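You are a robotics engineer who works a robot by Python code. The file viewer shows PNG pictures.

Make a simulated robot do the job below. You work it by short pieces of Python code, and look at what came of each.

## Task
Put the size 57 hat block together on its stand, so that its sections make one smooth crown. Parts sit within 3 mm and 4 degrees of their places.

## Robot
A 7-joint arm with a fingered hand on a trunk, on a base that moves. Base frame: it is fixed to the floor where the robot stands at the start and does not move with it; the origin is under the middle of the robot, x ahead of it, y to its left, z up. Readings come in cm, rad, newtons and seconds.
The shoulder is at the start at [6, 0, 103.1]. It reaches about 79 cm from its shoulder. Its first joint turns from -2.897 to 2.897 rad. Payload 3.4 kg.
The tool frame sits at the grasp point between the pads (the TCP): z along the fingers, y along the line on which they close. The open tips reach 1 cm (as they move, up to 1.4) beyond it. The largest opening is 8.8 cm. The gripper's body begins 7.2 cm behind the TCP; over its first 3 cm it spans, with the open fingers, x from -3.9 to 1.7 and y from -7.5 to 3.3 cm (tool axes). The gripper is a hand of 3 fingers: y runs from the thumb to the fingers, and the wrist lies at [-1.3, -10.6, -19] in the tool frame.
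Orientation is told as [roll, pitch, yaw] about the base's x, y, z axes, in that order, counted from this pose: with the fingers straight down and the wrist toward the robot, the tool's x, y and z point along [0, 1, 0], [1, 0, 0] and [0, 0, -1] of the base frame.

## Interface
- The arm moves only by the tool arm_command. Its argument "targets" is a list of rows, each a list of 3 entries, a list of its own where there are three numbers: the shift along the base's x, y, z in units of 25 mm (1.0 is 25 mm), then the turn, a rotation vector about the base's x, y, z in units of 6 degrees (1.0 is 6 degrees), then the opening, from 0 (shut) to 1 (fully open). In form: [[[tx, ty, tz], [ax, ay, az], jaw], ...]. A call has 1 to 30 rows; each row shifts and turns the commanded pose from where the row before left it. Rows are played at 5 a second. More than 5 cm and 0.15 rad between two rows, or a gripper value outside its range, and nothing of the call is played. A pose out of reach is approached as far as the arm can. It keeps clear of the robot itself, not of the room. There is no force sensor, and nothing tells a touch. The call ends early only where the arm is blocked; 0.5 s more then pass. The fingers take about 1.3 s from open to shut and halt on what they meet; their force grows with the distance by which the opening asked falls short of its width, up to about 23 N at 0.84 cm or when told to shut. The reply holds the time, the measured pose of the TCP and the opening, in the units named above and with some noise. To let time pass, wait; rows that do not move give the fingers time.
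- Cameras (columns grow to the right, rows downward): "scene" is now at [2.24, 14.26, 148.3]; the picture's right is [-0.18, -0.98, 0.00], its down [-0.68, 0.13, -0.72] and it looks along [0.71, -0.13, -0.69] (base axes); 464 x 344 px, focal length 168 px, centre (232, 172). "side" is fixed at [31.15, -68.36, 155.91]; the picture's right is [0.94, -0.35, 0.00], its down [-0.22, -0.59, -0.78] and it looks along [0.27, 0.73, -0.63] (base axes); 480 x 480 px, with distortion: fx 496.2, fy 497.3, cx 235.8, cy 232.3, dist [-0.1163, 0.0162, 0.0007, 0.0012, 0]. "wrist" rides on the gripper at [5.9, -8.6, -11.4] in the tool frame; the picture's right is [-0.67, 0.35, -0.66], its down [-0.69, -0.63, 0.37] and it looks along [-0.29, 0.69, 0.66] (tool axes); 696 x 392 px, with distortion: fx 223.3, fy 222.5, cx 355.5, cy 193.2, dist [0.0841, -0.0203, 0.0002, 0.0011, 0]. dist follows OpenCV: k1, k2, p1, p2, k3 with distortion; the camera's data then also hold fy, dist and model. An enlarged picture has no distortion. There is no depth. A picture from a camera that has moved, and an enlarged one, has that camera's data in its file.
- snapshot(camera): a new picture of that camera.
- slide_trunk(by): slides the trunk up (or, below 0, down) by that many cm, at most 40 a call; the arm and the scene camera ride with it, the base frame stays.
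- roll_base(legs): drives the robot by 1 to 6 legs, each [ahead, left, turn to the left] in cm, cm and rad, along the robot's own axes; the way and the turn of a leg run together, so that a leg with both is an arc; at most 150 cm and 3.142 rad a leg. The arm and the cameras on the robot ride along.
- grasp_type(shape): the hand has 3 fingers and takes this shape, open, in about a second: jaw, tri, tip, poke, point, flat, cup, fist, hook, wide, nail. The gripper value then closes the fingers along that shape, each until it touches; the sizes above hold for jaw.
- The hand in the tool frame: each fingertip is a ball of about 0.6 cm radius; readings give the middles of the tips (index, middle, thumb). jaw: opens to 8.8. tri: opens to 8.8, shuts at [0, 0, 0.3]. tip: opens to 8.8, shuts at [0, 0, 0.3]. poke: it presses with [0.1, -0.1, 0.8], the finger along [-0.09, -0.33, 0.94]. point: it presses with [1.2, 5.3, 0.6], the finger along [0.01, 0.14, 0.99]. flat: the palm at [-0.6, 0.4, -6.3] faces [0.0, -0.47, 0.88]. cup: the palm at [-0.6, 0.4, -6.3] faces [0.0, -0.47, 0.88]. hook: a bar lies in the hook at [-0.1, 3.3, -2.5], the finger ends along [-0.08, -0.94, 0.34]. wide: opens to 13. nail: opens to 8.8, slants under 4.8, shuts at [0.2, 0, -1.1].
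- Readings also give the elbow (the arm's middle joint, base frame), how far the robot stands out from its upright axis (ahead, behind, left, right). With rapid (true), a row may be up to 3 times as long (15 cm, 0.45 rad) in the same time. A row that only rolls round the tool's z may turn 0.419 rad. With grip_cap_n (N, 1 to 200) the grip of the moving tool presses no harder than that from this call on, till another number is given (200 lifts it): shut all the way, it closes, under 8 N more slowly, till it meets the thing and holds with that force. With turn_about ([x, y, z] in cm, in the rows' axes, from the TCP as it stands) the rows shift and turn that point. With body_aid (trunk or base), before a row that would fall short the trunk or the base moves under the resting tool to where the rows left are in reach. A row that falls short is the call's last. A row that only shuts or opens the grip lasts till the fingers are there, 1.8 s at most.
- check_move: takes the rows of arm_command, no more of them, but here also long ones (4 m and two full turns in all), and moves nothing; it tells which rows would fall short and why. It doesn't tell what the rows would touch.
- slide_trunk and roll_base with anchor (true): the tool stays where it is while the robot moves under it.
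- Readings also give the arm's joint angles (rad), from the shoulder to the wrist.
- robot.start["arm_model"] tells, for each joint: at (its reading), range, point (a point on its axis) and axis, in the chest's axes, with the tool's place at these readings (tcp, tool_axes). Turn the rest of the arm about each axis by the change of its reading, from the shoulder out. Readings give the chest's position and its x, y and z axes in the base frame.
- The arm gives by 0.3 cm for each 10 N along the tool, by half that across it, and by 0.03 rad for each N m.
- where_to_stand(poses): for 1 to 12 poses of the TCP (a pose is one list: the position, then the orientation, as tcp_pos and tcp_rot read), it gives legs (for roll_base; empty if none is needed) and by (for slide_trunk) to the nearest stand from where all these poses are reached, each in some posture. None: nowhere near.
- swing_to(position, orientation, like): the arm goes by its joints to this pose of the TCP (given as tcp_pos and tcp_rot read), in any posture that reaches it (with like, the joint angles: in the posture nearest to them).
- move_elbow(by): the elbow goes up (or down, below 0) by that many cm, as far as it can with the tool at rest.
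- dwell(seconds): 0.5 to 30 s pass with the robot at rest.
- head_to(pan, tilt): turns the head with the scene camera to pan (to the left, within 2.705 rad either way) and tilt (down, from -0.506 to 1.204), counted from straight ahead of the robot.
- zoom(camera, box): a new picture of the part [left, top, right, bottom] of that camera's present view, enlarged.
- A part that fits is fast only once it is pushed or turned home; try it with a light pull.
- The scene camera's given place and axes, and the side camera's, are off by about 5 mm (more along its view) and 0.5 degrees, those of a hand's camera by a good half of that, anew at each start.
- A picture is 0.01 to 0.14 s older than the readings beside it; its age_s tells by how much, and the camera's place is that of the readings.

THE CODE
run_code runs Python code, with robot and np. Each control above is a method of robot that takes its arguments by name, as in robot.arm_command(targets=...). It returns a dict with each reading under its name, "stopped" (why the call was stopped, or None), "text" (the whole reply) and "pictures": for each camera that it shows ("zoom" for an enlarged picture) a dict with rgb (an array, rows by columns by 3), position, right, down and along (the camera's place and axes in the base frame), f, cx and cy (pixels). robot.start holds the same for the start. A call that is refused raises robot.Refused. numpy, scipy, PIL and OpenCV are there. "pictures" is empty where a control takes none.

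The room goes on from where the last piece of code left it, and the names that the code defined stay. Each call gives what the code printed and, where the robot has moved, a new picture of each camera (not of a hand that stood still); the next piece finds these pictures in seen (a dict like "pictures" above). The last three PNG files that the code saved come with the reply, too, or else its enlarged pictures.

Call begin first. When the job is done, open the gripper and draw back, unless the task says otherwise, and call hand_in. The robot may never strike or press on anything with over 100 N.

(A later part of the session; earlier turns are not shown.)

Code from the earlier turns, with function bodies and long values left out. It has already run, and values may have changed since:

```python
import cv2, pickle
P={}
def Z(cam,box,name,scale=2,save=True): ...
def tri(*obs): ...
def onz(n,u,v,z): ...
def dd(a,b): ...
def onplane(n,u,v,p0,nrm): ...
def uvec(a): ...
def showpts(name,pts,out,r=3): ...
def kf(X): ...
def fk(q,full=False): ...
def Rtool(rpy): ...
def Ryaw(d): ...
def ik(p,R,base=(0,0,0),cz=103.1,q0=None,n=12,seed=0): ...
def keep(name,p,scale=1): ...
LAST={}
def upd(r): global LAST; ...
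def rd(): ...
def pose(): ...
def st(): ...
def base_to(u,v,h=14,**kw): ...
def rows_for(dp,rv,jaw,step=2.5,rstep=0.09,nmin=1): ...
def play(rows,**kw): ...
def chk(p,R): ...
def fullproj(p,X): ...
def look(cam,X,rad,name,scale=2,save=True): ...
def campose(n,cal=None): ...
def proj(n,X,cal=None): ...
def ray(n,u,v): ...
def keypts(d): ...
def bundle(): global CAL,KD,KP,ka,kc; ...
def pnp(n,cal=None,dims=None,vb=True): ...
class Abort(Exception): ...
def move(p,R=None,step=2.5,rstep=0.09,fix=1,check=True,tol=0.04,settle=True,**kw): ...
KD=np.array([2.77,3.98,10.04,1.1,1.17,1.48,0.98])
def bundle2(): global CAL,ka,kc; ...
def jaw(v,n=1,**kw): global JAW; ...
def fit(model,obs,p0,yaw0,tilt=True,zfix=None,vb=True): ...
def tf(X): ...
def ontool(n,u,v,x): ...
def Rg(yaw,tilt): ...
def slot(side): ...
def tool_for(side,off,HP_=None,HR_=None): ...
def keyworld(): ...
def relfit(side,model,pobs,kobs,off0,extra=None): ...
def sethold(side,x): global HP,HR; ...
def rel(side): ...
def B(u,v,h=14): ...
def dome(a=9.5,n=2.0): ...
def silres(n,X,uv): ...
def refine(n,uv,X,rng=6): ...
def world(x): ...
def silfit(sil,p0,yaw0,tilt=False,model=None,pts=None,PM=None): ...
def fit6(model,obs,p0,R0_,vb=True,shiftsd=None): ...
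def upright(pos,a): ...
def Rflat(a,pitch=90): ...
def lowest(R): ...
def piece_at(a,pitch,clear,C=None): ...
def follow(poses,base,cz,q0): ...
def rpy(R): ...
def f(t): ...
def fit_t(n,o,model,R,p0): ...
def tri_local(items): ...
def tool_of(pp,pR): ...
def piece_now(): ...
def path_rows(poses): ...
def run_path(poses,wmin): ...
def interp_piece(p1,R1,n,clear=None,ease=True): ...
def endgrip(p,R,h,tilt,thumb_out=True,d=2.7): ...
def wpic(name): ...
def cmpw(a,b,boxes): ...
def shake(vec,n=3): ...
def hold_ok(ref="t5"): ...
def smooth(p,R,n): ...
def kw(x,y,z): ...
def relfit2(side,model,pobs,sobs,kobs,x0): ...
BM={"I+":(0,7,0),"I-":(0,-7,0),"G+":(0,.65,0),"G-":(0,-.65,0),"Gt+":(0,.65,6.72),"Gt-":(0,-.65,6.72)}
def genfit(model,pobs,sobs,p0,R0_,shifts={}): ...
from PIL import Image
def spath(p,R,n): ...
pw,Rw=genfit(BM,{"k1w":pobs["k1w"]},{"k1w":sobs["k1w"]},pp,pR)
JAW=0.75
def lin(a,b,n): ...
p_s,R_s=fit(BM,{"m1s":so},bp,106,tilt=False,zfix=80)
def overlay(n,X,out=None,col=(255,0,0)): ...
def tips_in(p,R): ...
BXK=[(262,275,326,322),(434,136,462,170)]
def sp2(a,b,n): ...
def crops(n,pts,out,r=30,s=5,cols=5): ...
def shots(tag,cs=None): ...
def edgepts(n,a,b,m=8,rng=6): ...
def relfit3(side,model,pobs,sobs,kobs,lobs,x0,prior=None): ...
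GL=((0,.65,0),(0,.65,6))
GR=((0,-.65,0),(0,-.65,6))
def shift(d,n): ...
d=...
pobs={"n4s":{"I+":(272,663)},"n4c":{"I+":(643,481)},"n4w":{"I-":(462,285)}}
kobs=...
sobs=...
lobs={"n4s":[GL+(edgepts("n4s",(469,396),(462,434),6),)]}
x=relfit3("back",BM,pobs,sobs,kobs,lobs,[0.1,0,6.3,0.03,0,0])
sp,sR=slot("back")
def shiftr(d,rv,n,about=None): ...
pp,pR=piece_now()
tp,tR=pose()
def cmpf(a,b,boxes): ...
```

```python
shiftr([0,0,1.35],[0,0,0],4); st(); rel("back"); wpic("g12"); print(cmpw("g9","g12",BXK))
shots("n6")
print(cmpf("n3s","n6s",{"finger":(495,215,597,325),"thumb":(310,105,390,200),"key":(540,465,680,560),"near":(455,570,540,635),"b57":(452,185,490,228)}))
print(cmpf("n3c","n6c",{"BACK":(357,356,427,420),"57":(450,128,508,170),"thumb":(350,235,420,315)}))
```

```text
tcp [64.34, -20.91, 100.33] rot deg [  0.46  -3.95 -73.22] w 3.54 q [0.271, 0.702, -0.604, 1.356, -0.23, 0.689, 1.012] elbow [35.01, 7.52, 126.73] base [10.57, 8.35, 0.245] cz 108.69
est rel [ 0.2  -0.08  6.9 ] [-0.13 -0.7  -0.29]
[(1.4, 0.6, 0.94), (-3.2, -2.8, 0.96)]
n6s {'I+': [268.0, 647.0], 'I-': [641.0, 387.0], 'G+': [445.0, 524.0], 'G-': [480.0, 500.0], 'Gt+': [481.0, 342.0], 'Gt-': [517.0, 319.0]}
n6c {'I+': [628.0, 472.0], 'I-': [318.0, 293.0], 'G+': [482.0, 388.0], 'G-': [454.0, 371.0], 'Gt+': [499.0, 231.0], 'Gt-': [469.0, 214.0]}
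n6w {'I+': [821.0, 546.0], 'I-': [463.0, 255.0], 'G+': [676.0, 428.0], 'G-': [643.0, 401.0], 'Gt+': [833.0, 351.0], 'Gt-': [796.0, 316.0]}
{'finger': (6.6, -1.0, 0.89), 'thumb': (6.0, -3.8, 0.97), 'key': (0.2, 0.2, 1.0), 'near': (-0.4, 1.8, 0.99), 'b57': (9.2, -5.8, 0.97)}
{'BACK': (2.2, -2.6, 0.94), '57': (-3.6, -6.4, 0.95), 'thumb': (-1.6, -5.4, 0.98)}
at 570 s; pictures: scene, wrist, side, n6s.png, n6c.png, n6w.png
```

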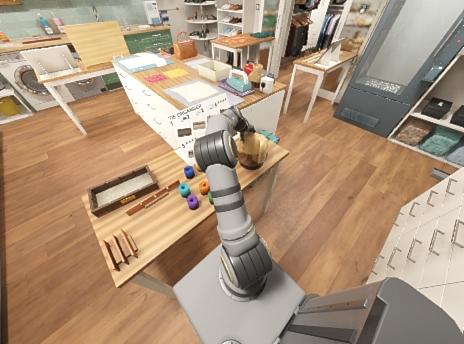

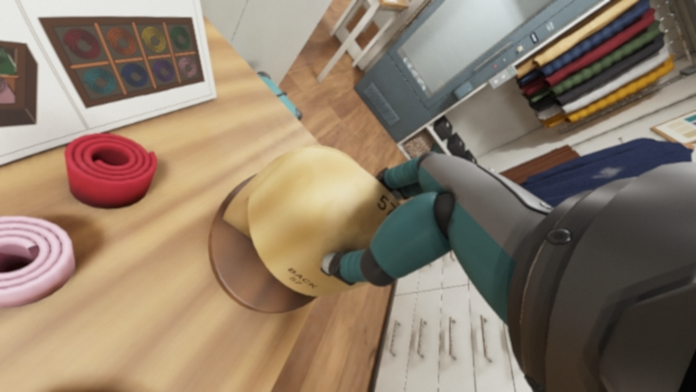

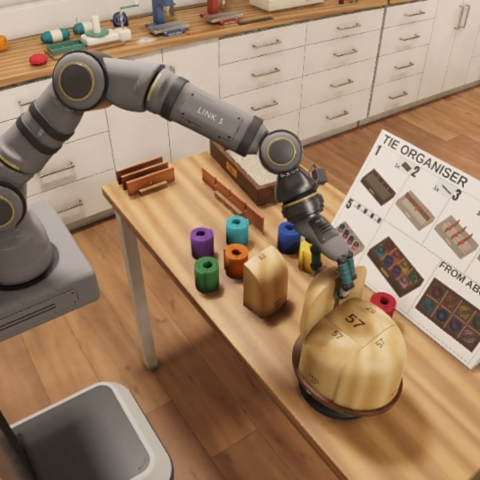

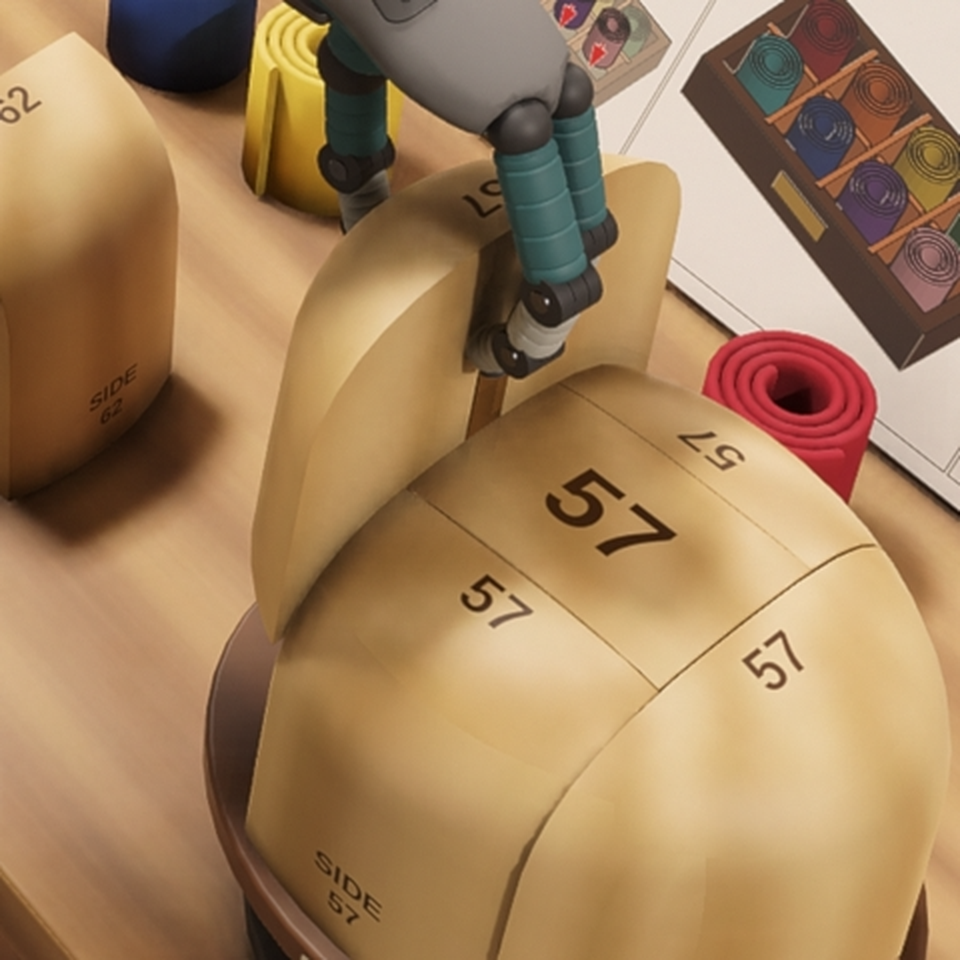

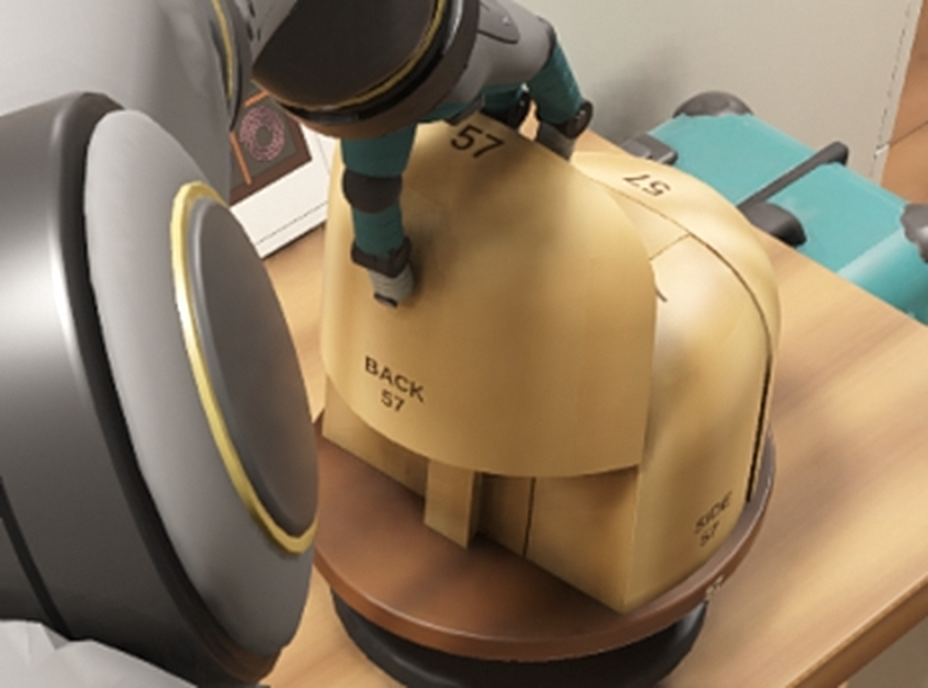

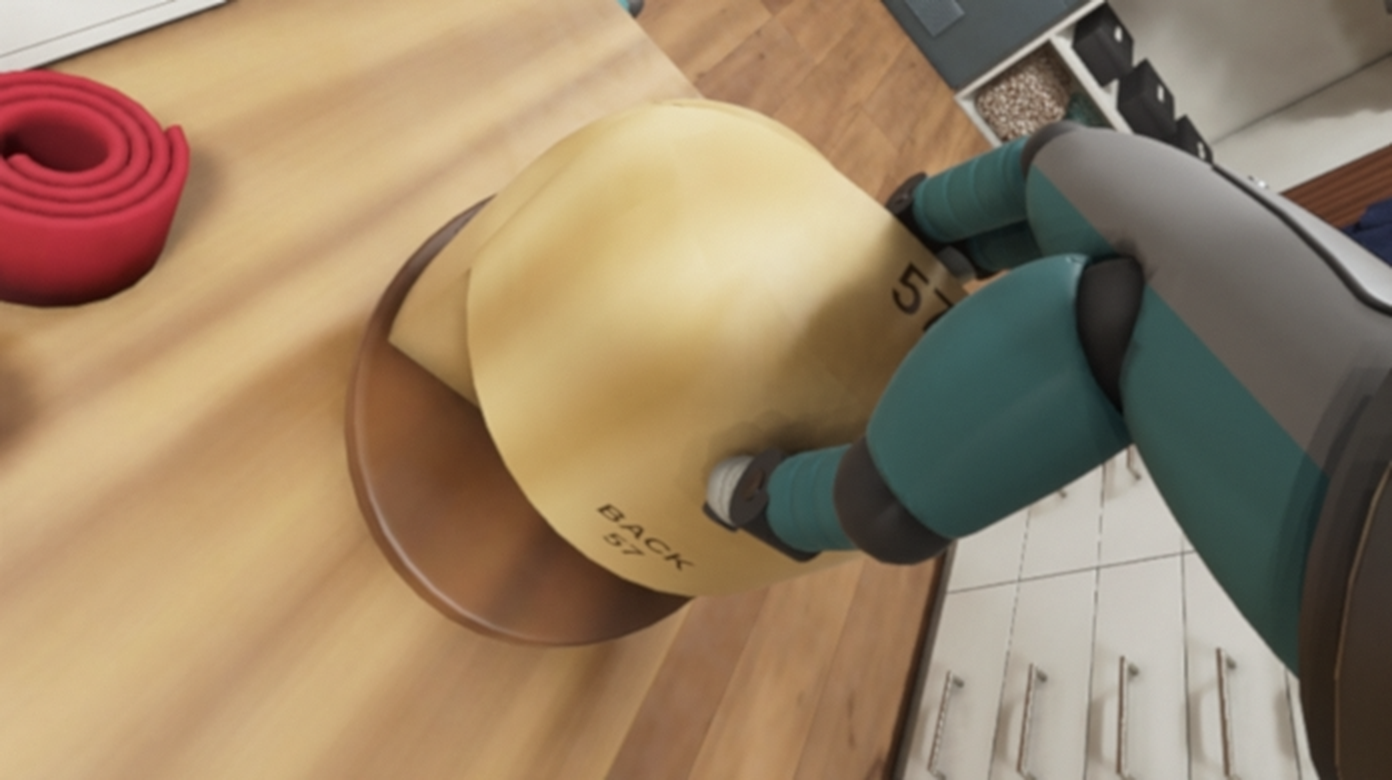

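```python
pobs={"n6s":{"I+":(271,642)},"n6c":{"I+":(640,463)}}
kobs={"n6s":kobs["n4s"],"n6c":kobs["n4c"],"n6w":{"fD":(387,342)}}
sobs={"n6s":[(251,565),(264,450),(295,315),(345,236),(435,174),(620,155),(681,198),(667,300),(653,360)],
"n6c":[(656,300),(649,400),(580,476),(510,476),(450,463),(380,430),(335,388),(323,305),(595,181),(550,150)],
"n6w":[(467,330),(485,425),(535,508),(605,570),(695,596),(790,577),(860,188)]}
lobs={"n6s":[GL+(edgepts("n6s",(476,382),(468,428),6),),GR+(edgepts("n6s",(506,384),(502,406),4),)]}
x=relfit3("back",BM,pobs,sobs,kobs,lobs,[0.1,0,7.0,0,0,0])
crops("m3s",{"G+":(543,862),"G-":(619,829),"deep":(598,787),"deep2":(545,808)},"cr1",r=40,s=4,cols=4)
print([k for k in P if not k[0] in "gb"][:400])
```

```text
n6s {'I+': 0.02, 'A': 0.03, 'B': 0.05, 'C': 0.04, 'D': 0.04} shift [0.02 0.01 0.02]
  n6s sil [ 0.01  0.03  0.08  0.06 -0.11 -0.04 -0.04  0.01  0.01]
  n6s line [ 0.  0.  0.  0.  0. -0.]
  n6s line [-0.   -0.01 -0.   -0.  ]
  n6c {'I+': 0.03, 'B': 0.02, 'A0': 0.03, 'bA0': 0.06, 'bD0': 0.04, 'fD': 0.04} shift [-0.34  0.05  0.27]
  n6c sil [-0.02 -0.   -0.01  0.04  0.06  0.04  0.02 -0.18  0.08  0.02]
  n6w {'fD': 0.0} shift [-0.06  0.06  0.13]
  n6w sil [-0.06  0.01  0.03  0.02  0.06 -0.1   0.03]
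rel pos [0.08 0.03 7.12] rot deg [ 1.   -0.31 -0.23] sd [0.03 0.04 0.05] [0.4  0.37 0.24]
['k_side', 'k_scene', 'k_wrist', 's1_side', 's1_scene', 's1_wrist', 's2_side', 's2_scene', 's2_wrist', 'w_scene', 'w_side', 't', 't2', 'c1', 'c1s', 'c2', 'c3', 'c4', 'c5', 'c6', 'h1s', 'h1w', 'h1c', 'i1s', 'i1w', 'i2s', 'i2c', 'i2w', 'i3s', 'i3w', 'i4s', 'i4w', 'i5s', 'i5w', 'h2s', 'h2w', 'j1s', 'j1c', 'j1w', 'j2s', 'j2w', 'j3s', 'j3w', 'j4s', 'j4w', 'j5c', 'j5w', 'th', 'f0', 'f0c', 'f2', 'f3s', 'f3', 'f4s', 'f5s', 'f5', 'f6s', 'd1s', 'd1c', 'w_side2', 'tip1', 'tip1w', 'tri1', 'l1', 'l2', 'l3', 'l3s', 'l4s', 'l5', 'l5s', 'l6', 'l6s', 'l7', 'l7s', 'l8', 'l9', 'l9s', 'm1', 'm1s', 'n1', 'n1c', 'n2', 'n2c', 'n3c', 't0', 't1', 'tt', 'n4c', 't5', 'p1s', 'p1c', 'p1w', 't6', 'p2s', 'p2c', 'p3s', 'p3c', 'p4s', 'p5s', 'p5c', 'q1w', 'q1s', 'q1c', 'r1', 'r1s', 'r2', 'r3', 'r3s', 'r4s', 'r5s', 'r5', 't3', 'r6s', 'k1s', 'k1c', 'k1w', 'k2s', 'k2c', 'k2w', 'k3s', 'k3w', 'k4c', 'k4w', 'm1c', 'm1w', 'm2s', 'm2w', 'm3s', 'm3w', 'm4s', 'm5s', 'm5w', 'm6s', 'm6w', 'n1s', 'n1w', 'n2s', 'n2w', 'n3s', 'n3w', 'n4s', 'n4w', 'z1', 'z2', 'n5s', 'n5c', 'n5w', 'n6s', 'n6c', 'n6w']
at 570 s; pictures: cr1.png
```

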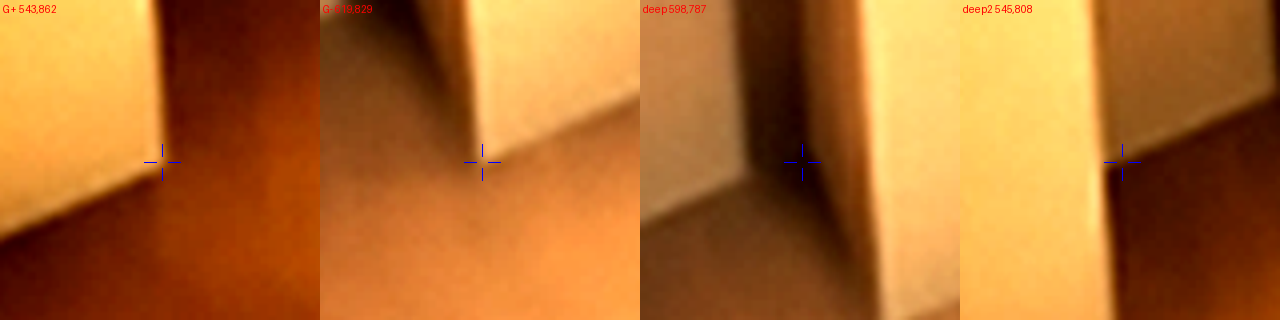

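```python
for uv in [(543.5,864),(618.5,828.5),(585,789),(541,808)]:
    print(uv,R_s.T@(onz("m3s",*uv,p_s[2])-p_s))
sp,sR=slot("back")
for uv in [(116,419),(205,471),(227,441),(323,491),(79,348),(527,608)]:
    print(uv,sR.T@(onz("z1",*uv,sp[2])-sp))
for n,p,R,uvs in (("k1w",pw,Rw,[(558,497),(608,536),(607,472),(641,499)]),):
    for uv in uvs:
        o,d=ray(n,*uv); ol=R.T@(o-p); dl=R.T@d; print(uv,ol+dl*(0-ol[2])/dl[2])
look("scene",sp+sR@[0.5,0,2],4.5,"z3")
print(KD)
```

```text
(543.5, 864) [-0.21  0.69 -0.  ]
(618.5, 828.5) [-0.16 -0.68  0.  ]
(585, 789) [ 0.96 -0.8   0.  ]
(541, 808) [ 0.96 -0.02  0.  ]
(116, 419) [ 0.96 -0.9   0.  ]
(205, 471) [0.92 1.11 0.  ]
(227, 441) [0.06 0.92 0.  ]
(323, 491) [-0.09  2.96  0.  ]
(79, 348) [-0.02 -2.59  0.  ]
(527, 608) [-0.2   7.36  0.  ]
(558, 497) [0.01 0.68 0.  ]
(608, 536) [ 0.01 -0.69  0.  ]
(607, 472) [ 1.13 -0.02  0.  ]
(641, 499) [ 1.14 -1.04  0.  ]
[ 2.77  3.98 10.04  1.1   1.17  1.48  0.98]
at 570 s; pictures: z3.png
```

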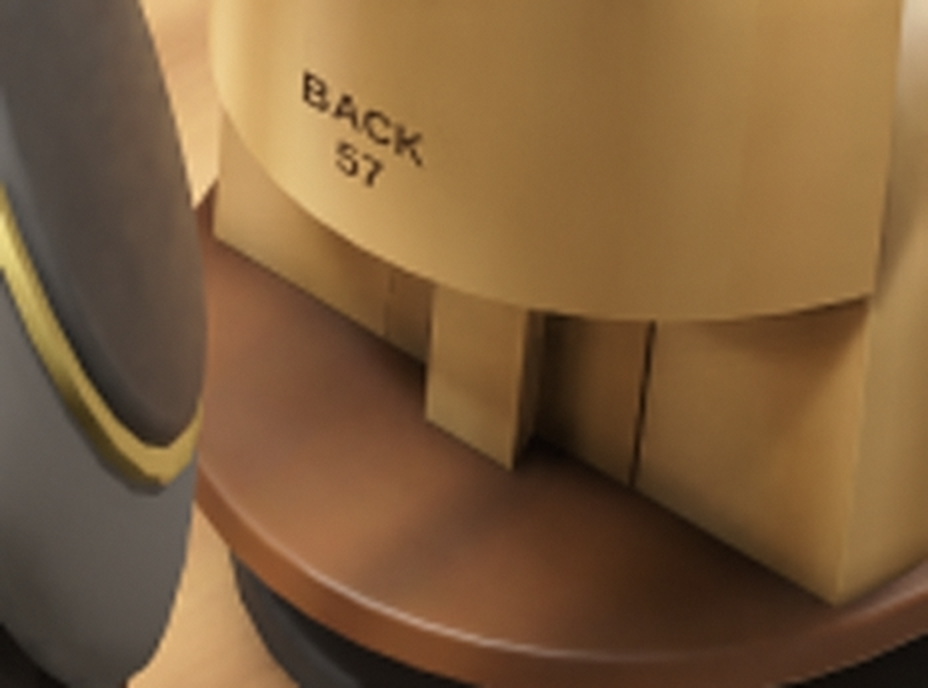

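```python
sethold("back",x); print(tips_in(*piece_now()))
def goto_rel(x,xt,n=3):
    sp,sR=slot("back"); pp,pR=piece_now(); tp,tR=pose()
    d=sR@(np.array(xt[:3])-x[:3]); rv=sR@(np.array(xt[3:])-np.degrees(x[3:6]))
    shiftr(d,rv,n,about=pp-tp)
goto_rel(x,[-0.02,0.02,6.95,0.3,1.0,0.0]); rel("back"); wpic("g13"); print(cmpw("g12","g13",BXK))
shots("n7")
SB={"finger":(500,215,602,325),"thumb":(315,105,395,200),"key":(540,465,680,560),"near":(455,570,540,635),"b57":(460,180,497,222)}
CB={"BACK":(359,353,429,417),"57":(447,122,505,164),"thumb":(350,230,420,310),"near":(680,485,740,555)}
print(cmpf("n6s","n7s",SB)); print(cmpf("n6c","n7c",CB))
```

```text
HP [0.03 1.66 7.29]
[[-0.28 -0.28  7.08]
 [-0.37  1.01  7.03]
 [ 4.74 -0.05  6.6 ]]
est rel [ 0.11 -0.01  7.08] [ 0.18  1.03 -0.06]
[(0.0, 0.2, 0.99), (2.4, 1.8, 0.99)]
n7s {'I+': [270.0, 646.0], 'I-': [642.0, 386.0], 'G+': [447.0, 522.0], 'G-': [481.0, 498.0], 'Gt+': [477.0, 335.0], 'Gt-': [513.0, 311.0]}
n7c {'I+': [632.0, 467.0], 'I-': [320.0, 290.0], 'G+': [485.0, 383.0], 'G-': [456.0, 367.0], 'Gt+': [498.0, 228.0], 'Gt-': [467.0, 212.0]}
n7w {'I+': [830.0, 545.0], 'I-': [467.0, 255.0], 'G+': [682.0, 427.0], 'G-': [649.0, 400.0], 'Gt+': [837.0, 346.0], 'Gt-': [799.0, 311.0]}
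{'finger': (-12.4, -1.2, 0.91), 'thumb': (-10.6, 4.4, 0.94), 'key': (0.0, 0.0, 1.0), 'near': (-0.2, -0.2, 1.0), 'b57': (-14.6, 2.0, 0.99)}
{'BACK': (-0.6, 5.2, 0.94), '57': (1.4, 8.6, 0.88), 'thumb': (-0.6, 8.8, 0.95), 'near': (0.0, -0.4, 0.99)}
at 572 s; pictures: scene, wrist, side, n7s.png, n7c.png, n7w.png
```

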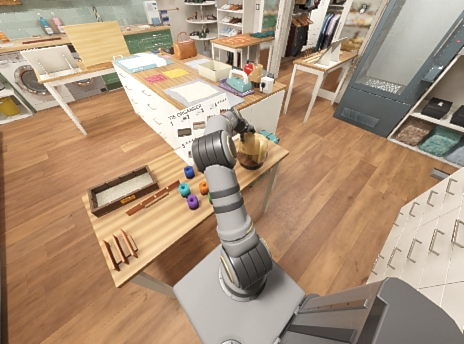

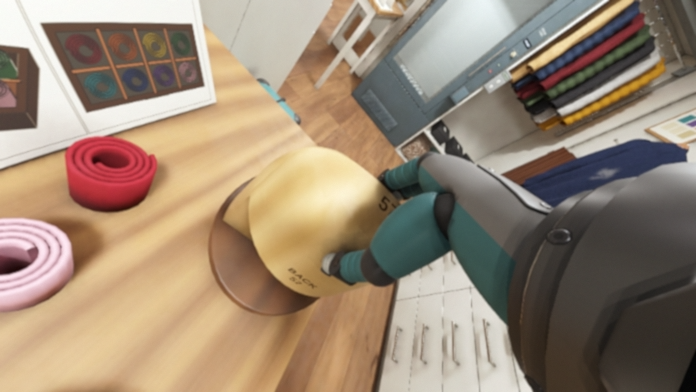

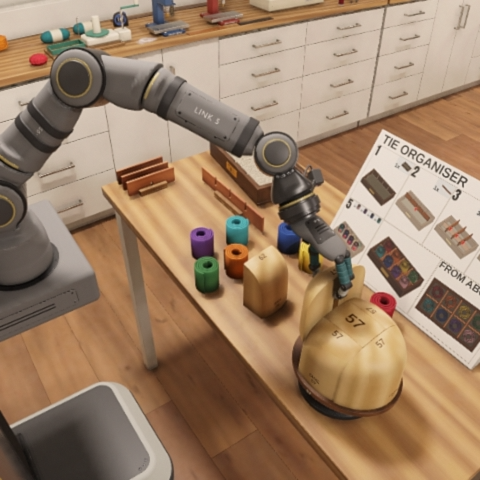

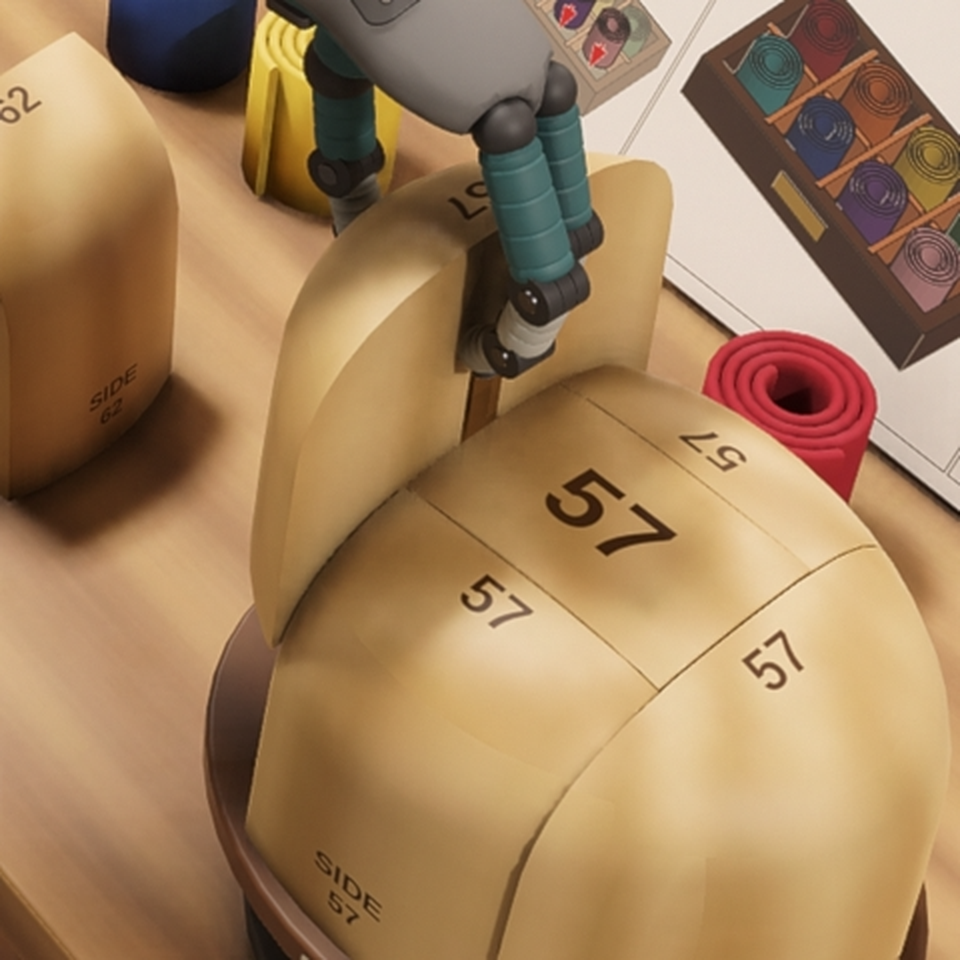

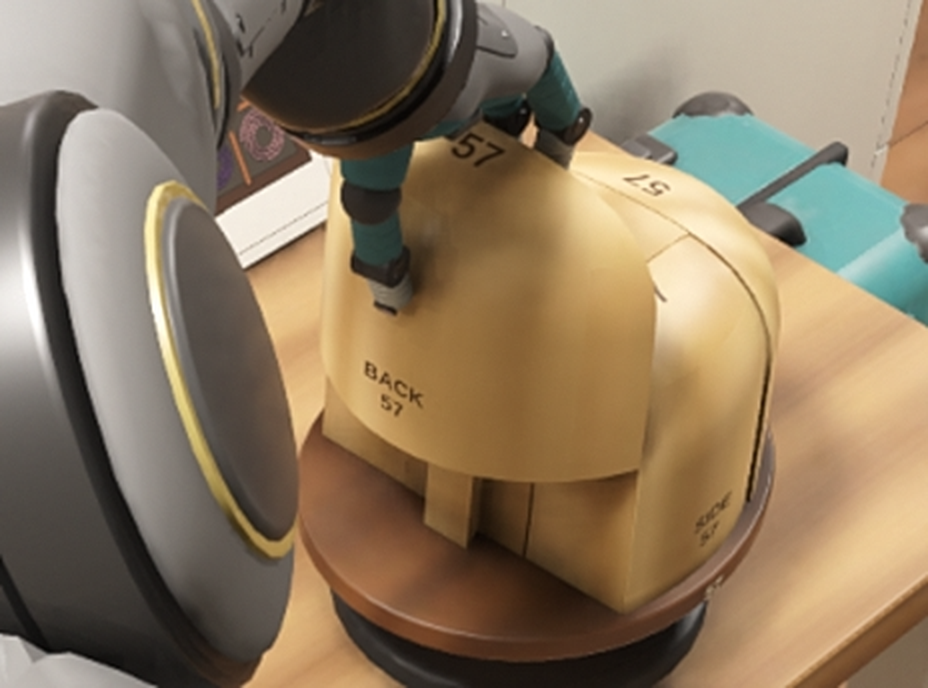

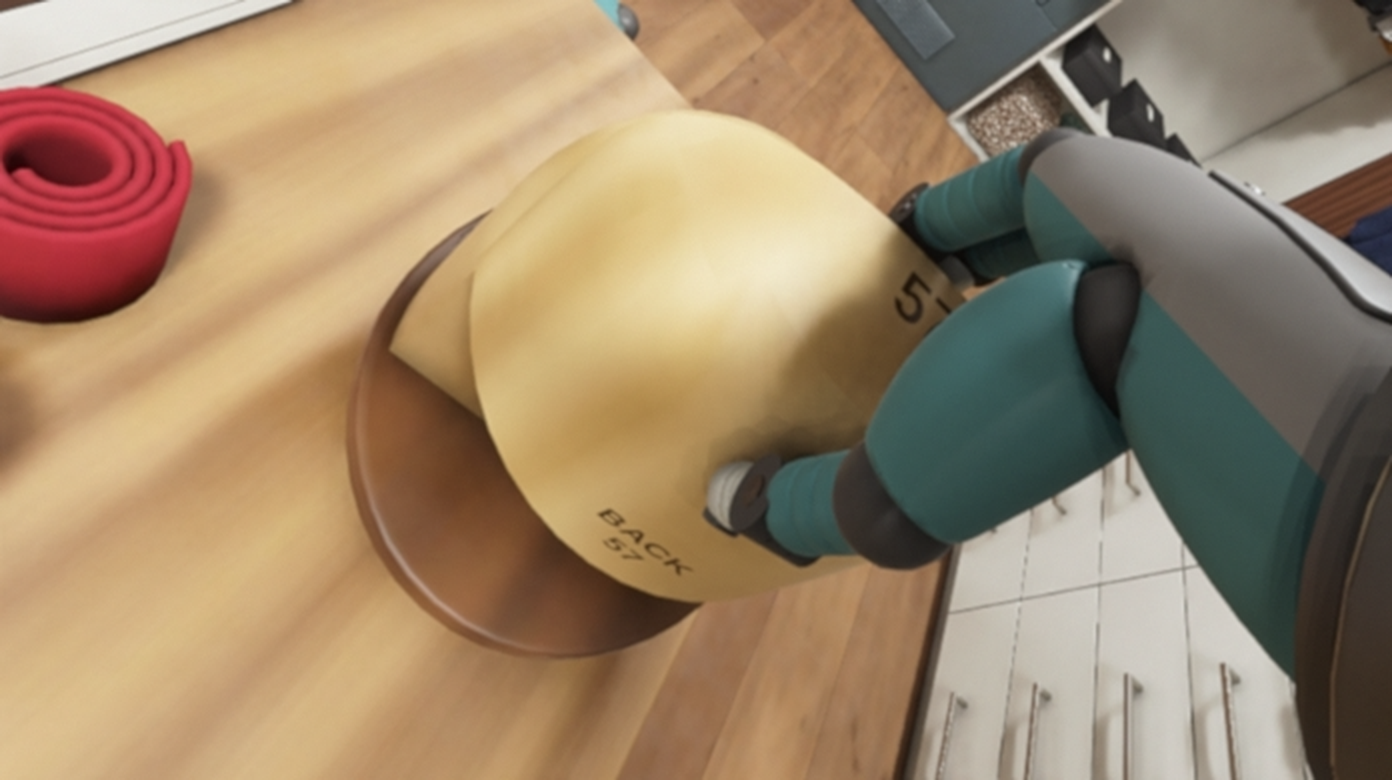

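```python
pobs={"n7s":{"I+":(272,647)},"n7c":{"I+":(639,467)}}
kobs={"n7s":kobs["n6s"],"n7c":{k:v for k,v in kobs["n6c"].items() if k!="fD"},"n7w":{"fD":(389,349)}}
sobs={"n7s":[(250,570),(261,450),(287,318),(335,240),(425,178),(610,154),(672,195),(661,300),(650,360)],
"n7c":[(655,305),(648,405),(580,481),(510,481),(450,468),(380,435),(333,390),(323,310),(595,187),(550,157)],
"n7w":[(470,335),(487,428),(537,512),(607,575),(697,600),(790,582),(860,191),(760,127)]}
lobs={"n7s":[GL+(edgepts("n7s",(471,382),(463,430),6),),GR+(edgepts("n7s",(501,384),(497,410),4),)]}
x=relfit3("back",BM,pobs,sobs,kobs,lobs,[0.1,0,7.0,0,0,0])
crops("n7s",{"I+":(272,647)},"cr1",r=25,cols=1); crops("n7c",{"I+":(639,467)},"cr2",r=25,cols=1)
```

```text
n7s {'I+': 0.06, 'A': 0.02, 'B': 0.06, 'C': 0.04, 'D': 0.04} shift [0.02 0.02 0.02]
  n7s sil [ 0.04  0.05  0.09 -0.04 -0.01 -0.09 -0.05 -0.01  0.03]
  n7s line [ 0.01  0.01  0.    0.   -0.   -0.  ]
  n7s line [-0.   -0.   -0.   -0.01]
  n7c {'I+': 0.04, 'B': 0.03, 'A0': 0.02, 'bA0': 0.04, 'bD0': 0.05} shift [-0.32 -0.01  0.2 ]
  n7c sil [-0.01  0.    0.01  0.06  0.05  0.03  0.   -0.08  0.19  0.01]
  n7w {'fD': 0.01} shift [-0.09  0.01  0.13]
  n7w sil [-0.09 -0.01  0.03  0.06  0.03 -0.03 -0.01  0.03]
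rel pos [0.11 0.02 7.04] rot deg [-0.16  0.86 -0.03] sd [0.03 0.04 0.05] [0.44 0.4  0.27]
at 572 s; pictures: cr1.png, cr2.png
```

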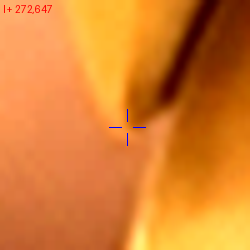

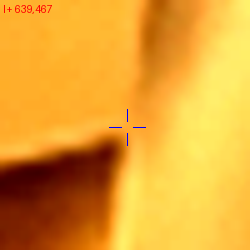

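```python
sethold("back",x); sp,sR=slot("back")
shiftr(sR@[-0.07,0,0],[0,0,0],1)
look("scene",sp+sR@[0,0,8.5],12,"n7c2",save=True); print(cmpf("n7c","n7c2",CB))
shiftr(sR@[-0.02,0,-0.85],[0,0,0],5); rel("back"); wpic("g14"); print(cmpw("g13","g14",BXK))
shots("n8")
print(cmpf("n7s","n8s",SB)); print(cmpf("n7c","n8c",CB))
```

```text
HP [0.   1.66 7.34]
{'BACK': (1.6, 0.4, 0.98), '57': (4.6, 1.4, 0.99), 'thumb': (3.4, 0.8, 0.98), 'near': (-0.2, 0.4, 0.99)}
est rel [0.05 0.02 6.26] [-0.22  0.86 -0.14]
[(0.4, 1.4, 0.99), (-2.4, -2.6, 0.99)]
n8s {'I+': [268.0, 670.0], 'I-': [639.0, 408.0], 'G+': [444.0, 546.0], 'G-': [478.0, 521.0], 'Gt+': [473.0, 362.0], 'Gt-': [509.0, 338.0]}
n8c {'I+': [632.0, 485.0], 'I-': [322.0, 306.0], 'G+': [486.0, 401.0], 'G-': [457.0, 385.0], 'Gt+': [500.0, 248.0], 'Gt-': [469.0, 232.0]}
n8w {'I+': [812.0, 550.0], 'I-': [461.0, 266.0], 'G+': [669.0, 435.0], 'G-': [637.0, 409.0], 'Gt+': [822.0, 356.0], 'Gt-': [785.0, 322.0]}
{'finger': (-3.8, 28.0, 0.93), 'thumb': (-3.0, 25.6, 0.91), 'key': (0.2, 0.2, 1.0), 'near': (0.2, 0.2, 1.0), 'b57': (0.2, 25.8, 0.86)}
{'BACK': (1.2, 18.8, 0.95), '57': (-1.6, 19.8, 0.84), 'thumb': (0.8, 20.2, 0.98), 'near': (-0.2, 0.4, 0.99)}
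at 575 s; pictures: scene, wrist, side, n8s.png, n8c.png, n8w.png
```

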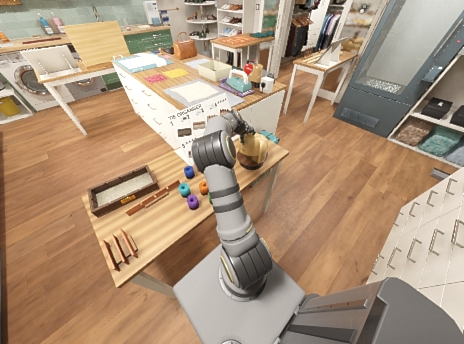

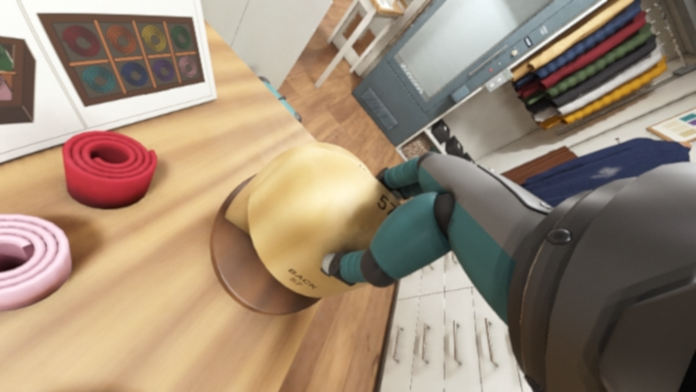

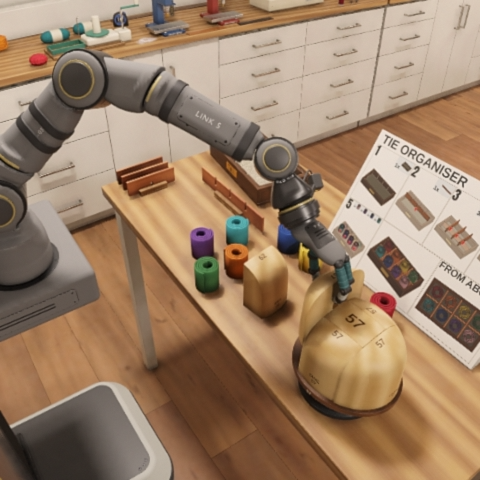

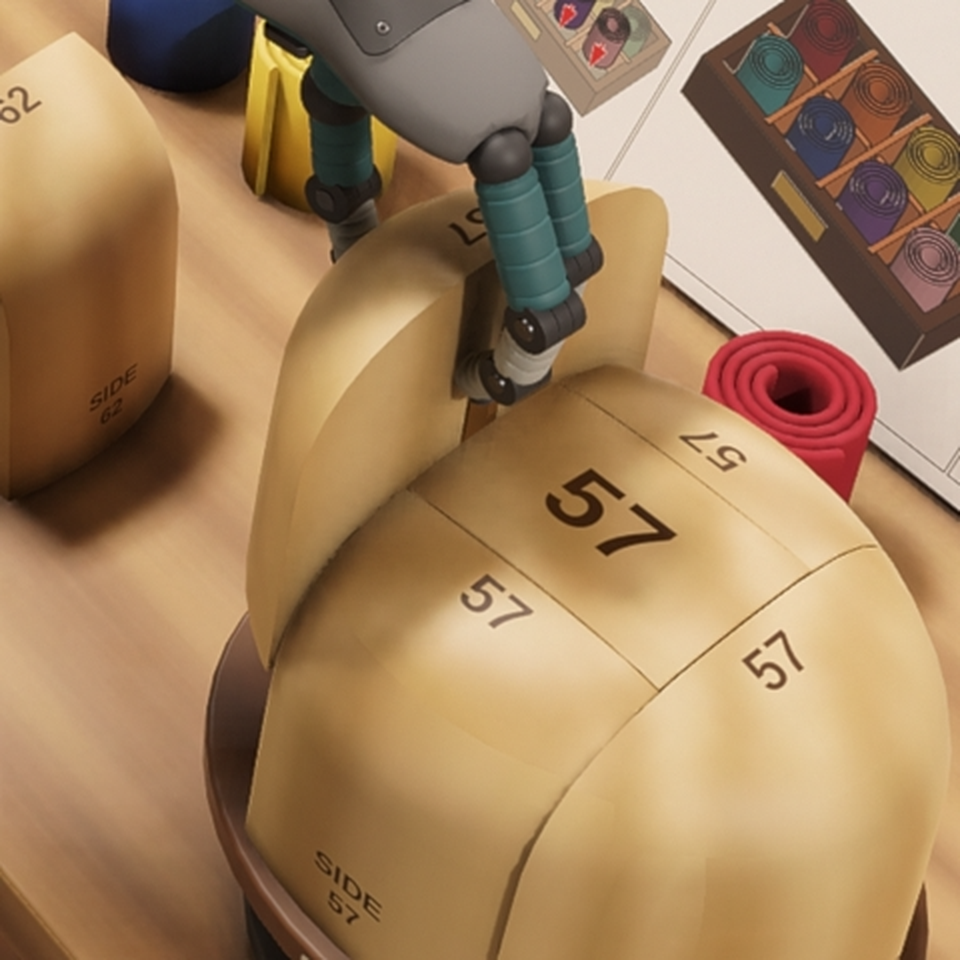

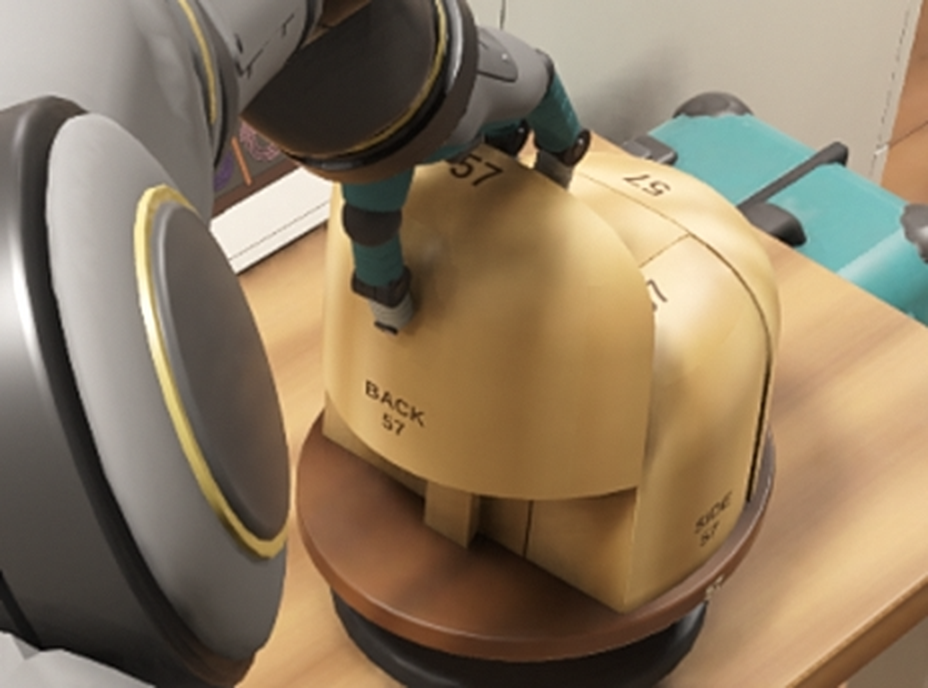

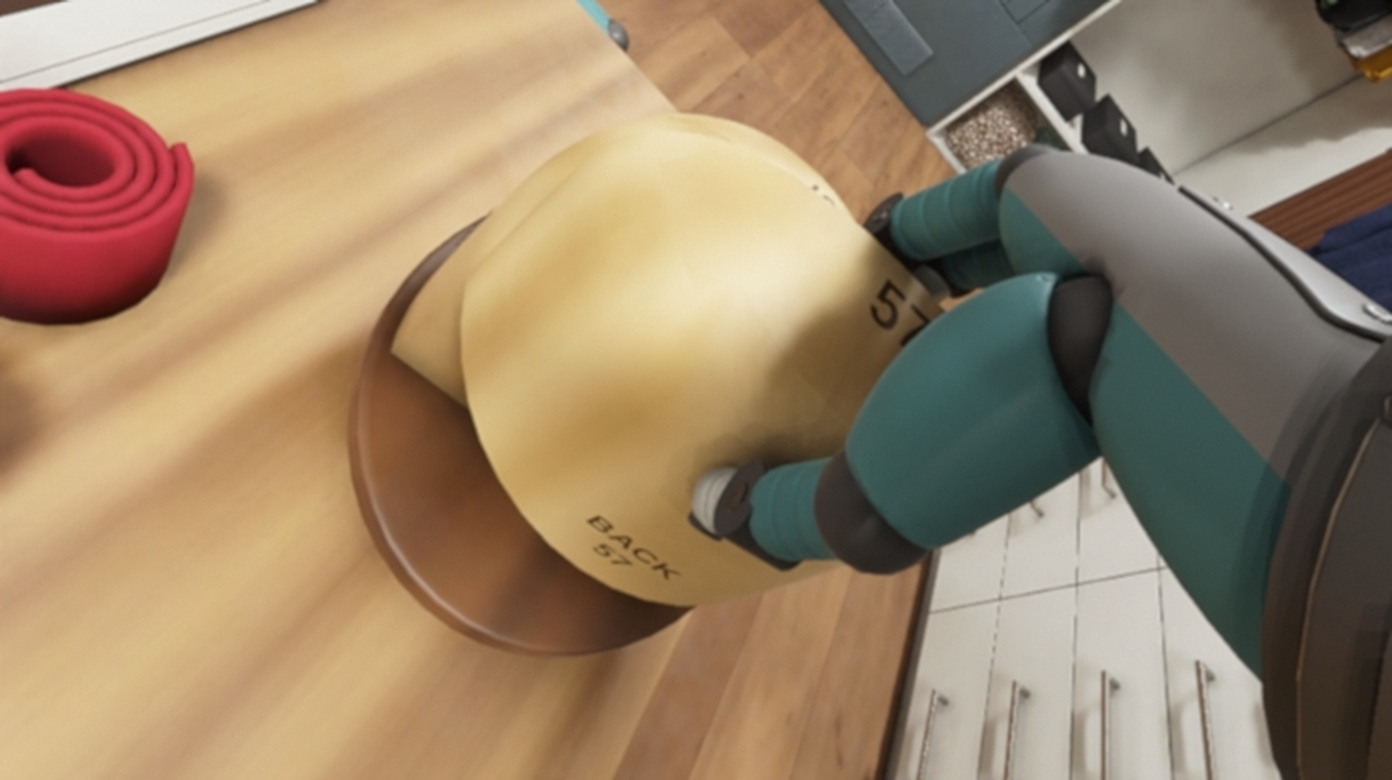

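```python
shiftr([0,0,-0.8],[0,0,0],4); rel("back"); wpic("g15"); print(cmpw("g14","g15",BXK))
shots("n9")
def sh(B_,d): return {k:(l+(0 if k in("key","near") else d[0]),t+(0 if k in("key","near") else d[1]),r+(0 if k in("key","near") else d[0]),b+(0 if k in("key","near") else d[1])) for k,(l,t,r,b) in B_.items()}
print(cmpf("n8s","n9s",sh(SB,(-15,27)))); print(cmpf("n8c","n9c",sh(CB,(0,24))))
```

```text
est rel [-0.04  0.09  5.44] [-0.34  0.75 -0.19]
[(-1.8, -0.8, 0.99), (1.4, 1.4, 0.99)]
n9s {'I+': [265.0, 695.0], 'I-': [635.0, 431.0], 'G+': [441.0, 570.0], 'G-': [475.0, 545.0], 'Gt+': [470.0, 389.0], 'Gt-': [506.0, 365.0]}
n9c {'I+': [632.0, 503.0], 'I-': [325.0, 323.0], 'G+': [487.0, 418.0], 'G-': [459.0, 402.0], 'Gt+': [502.0, 268.0], 'Gt-': [471.0, 251.0]}
n9w {'I+': [796.0, 554.0], 'I-': [456.0, 278.0], 'G+': [658.0, 442.0], 'G-': [626.0, 417.0], 'Gt+': [806.0, 366.0], 'Gt-': [770.0, 333.0]}
{'finger': (-5.0, 24.6, 0.97), 'thumb': (-3.4, 22.4, 0.81), 'key': (0.2, 0.2, 1.0), 'near': (0.2, 0.2, 1.0), 'b57': (-6.4, 25.4, 0.99)}
{'BACK': (-1.6, 15.8, 0.94), '57': (2.0, 20.4, 0.98), 'thumb': (0.6, 18.4, 0.98), 'near': (-0.2, 0.4, 0.99)}
at 577 s; pictures: scene, wrist, side, n9s.png, n9c.png, n9w.png
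```

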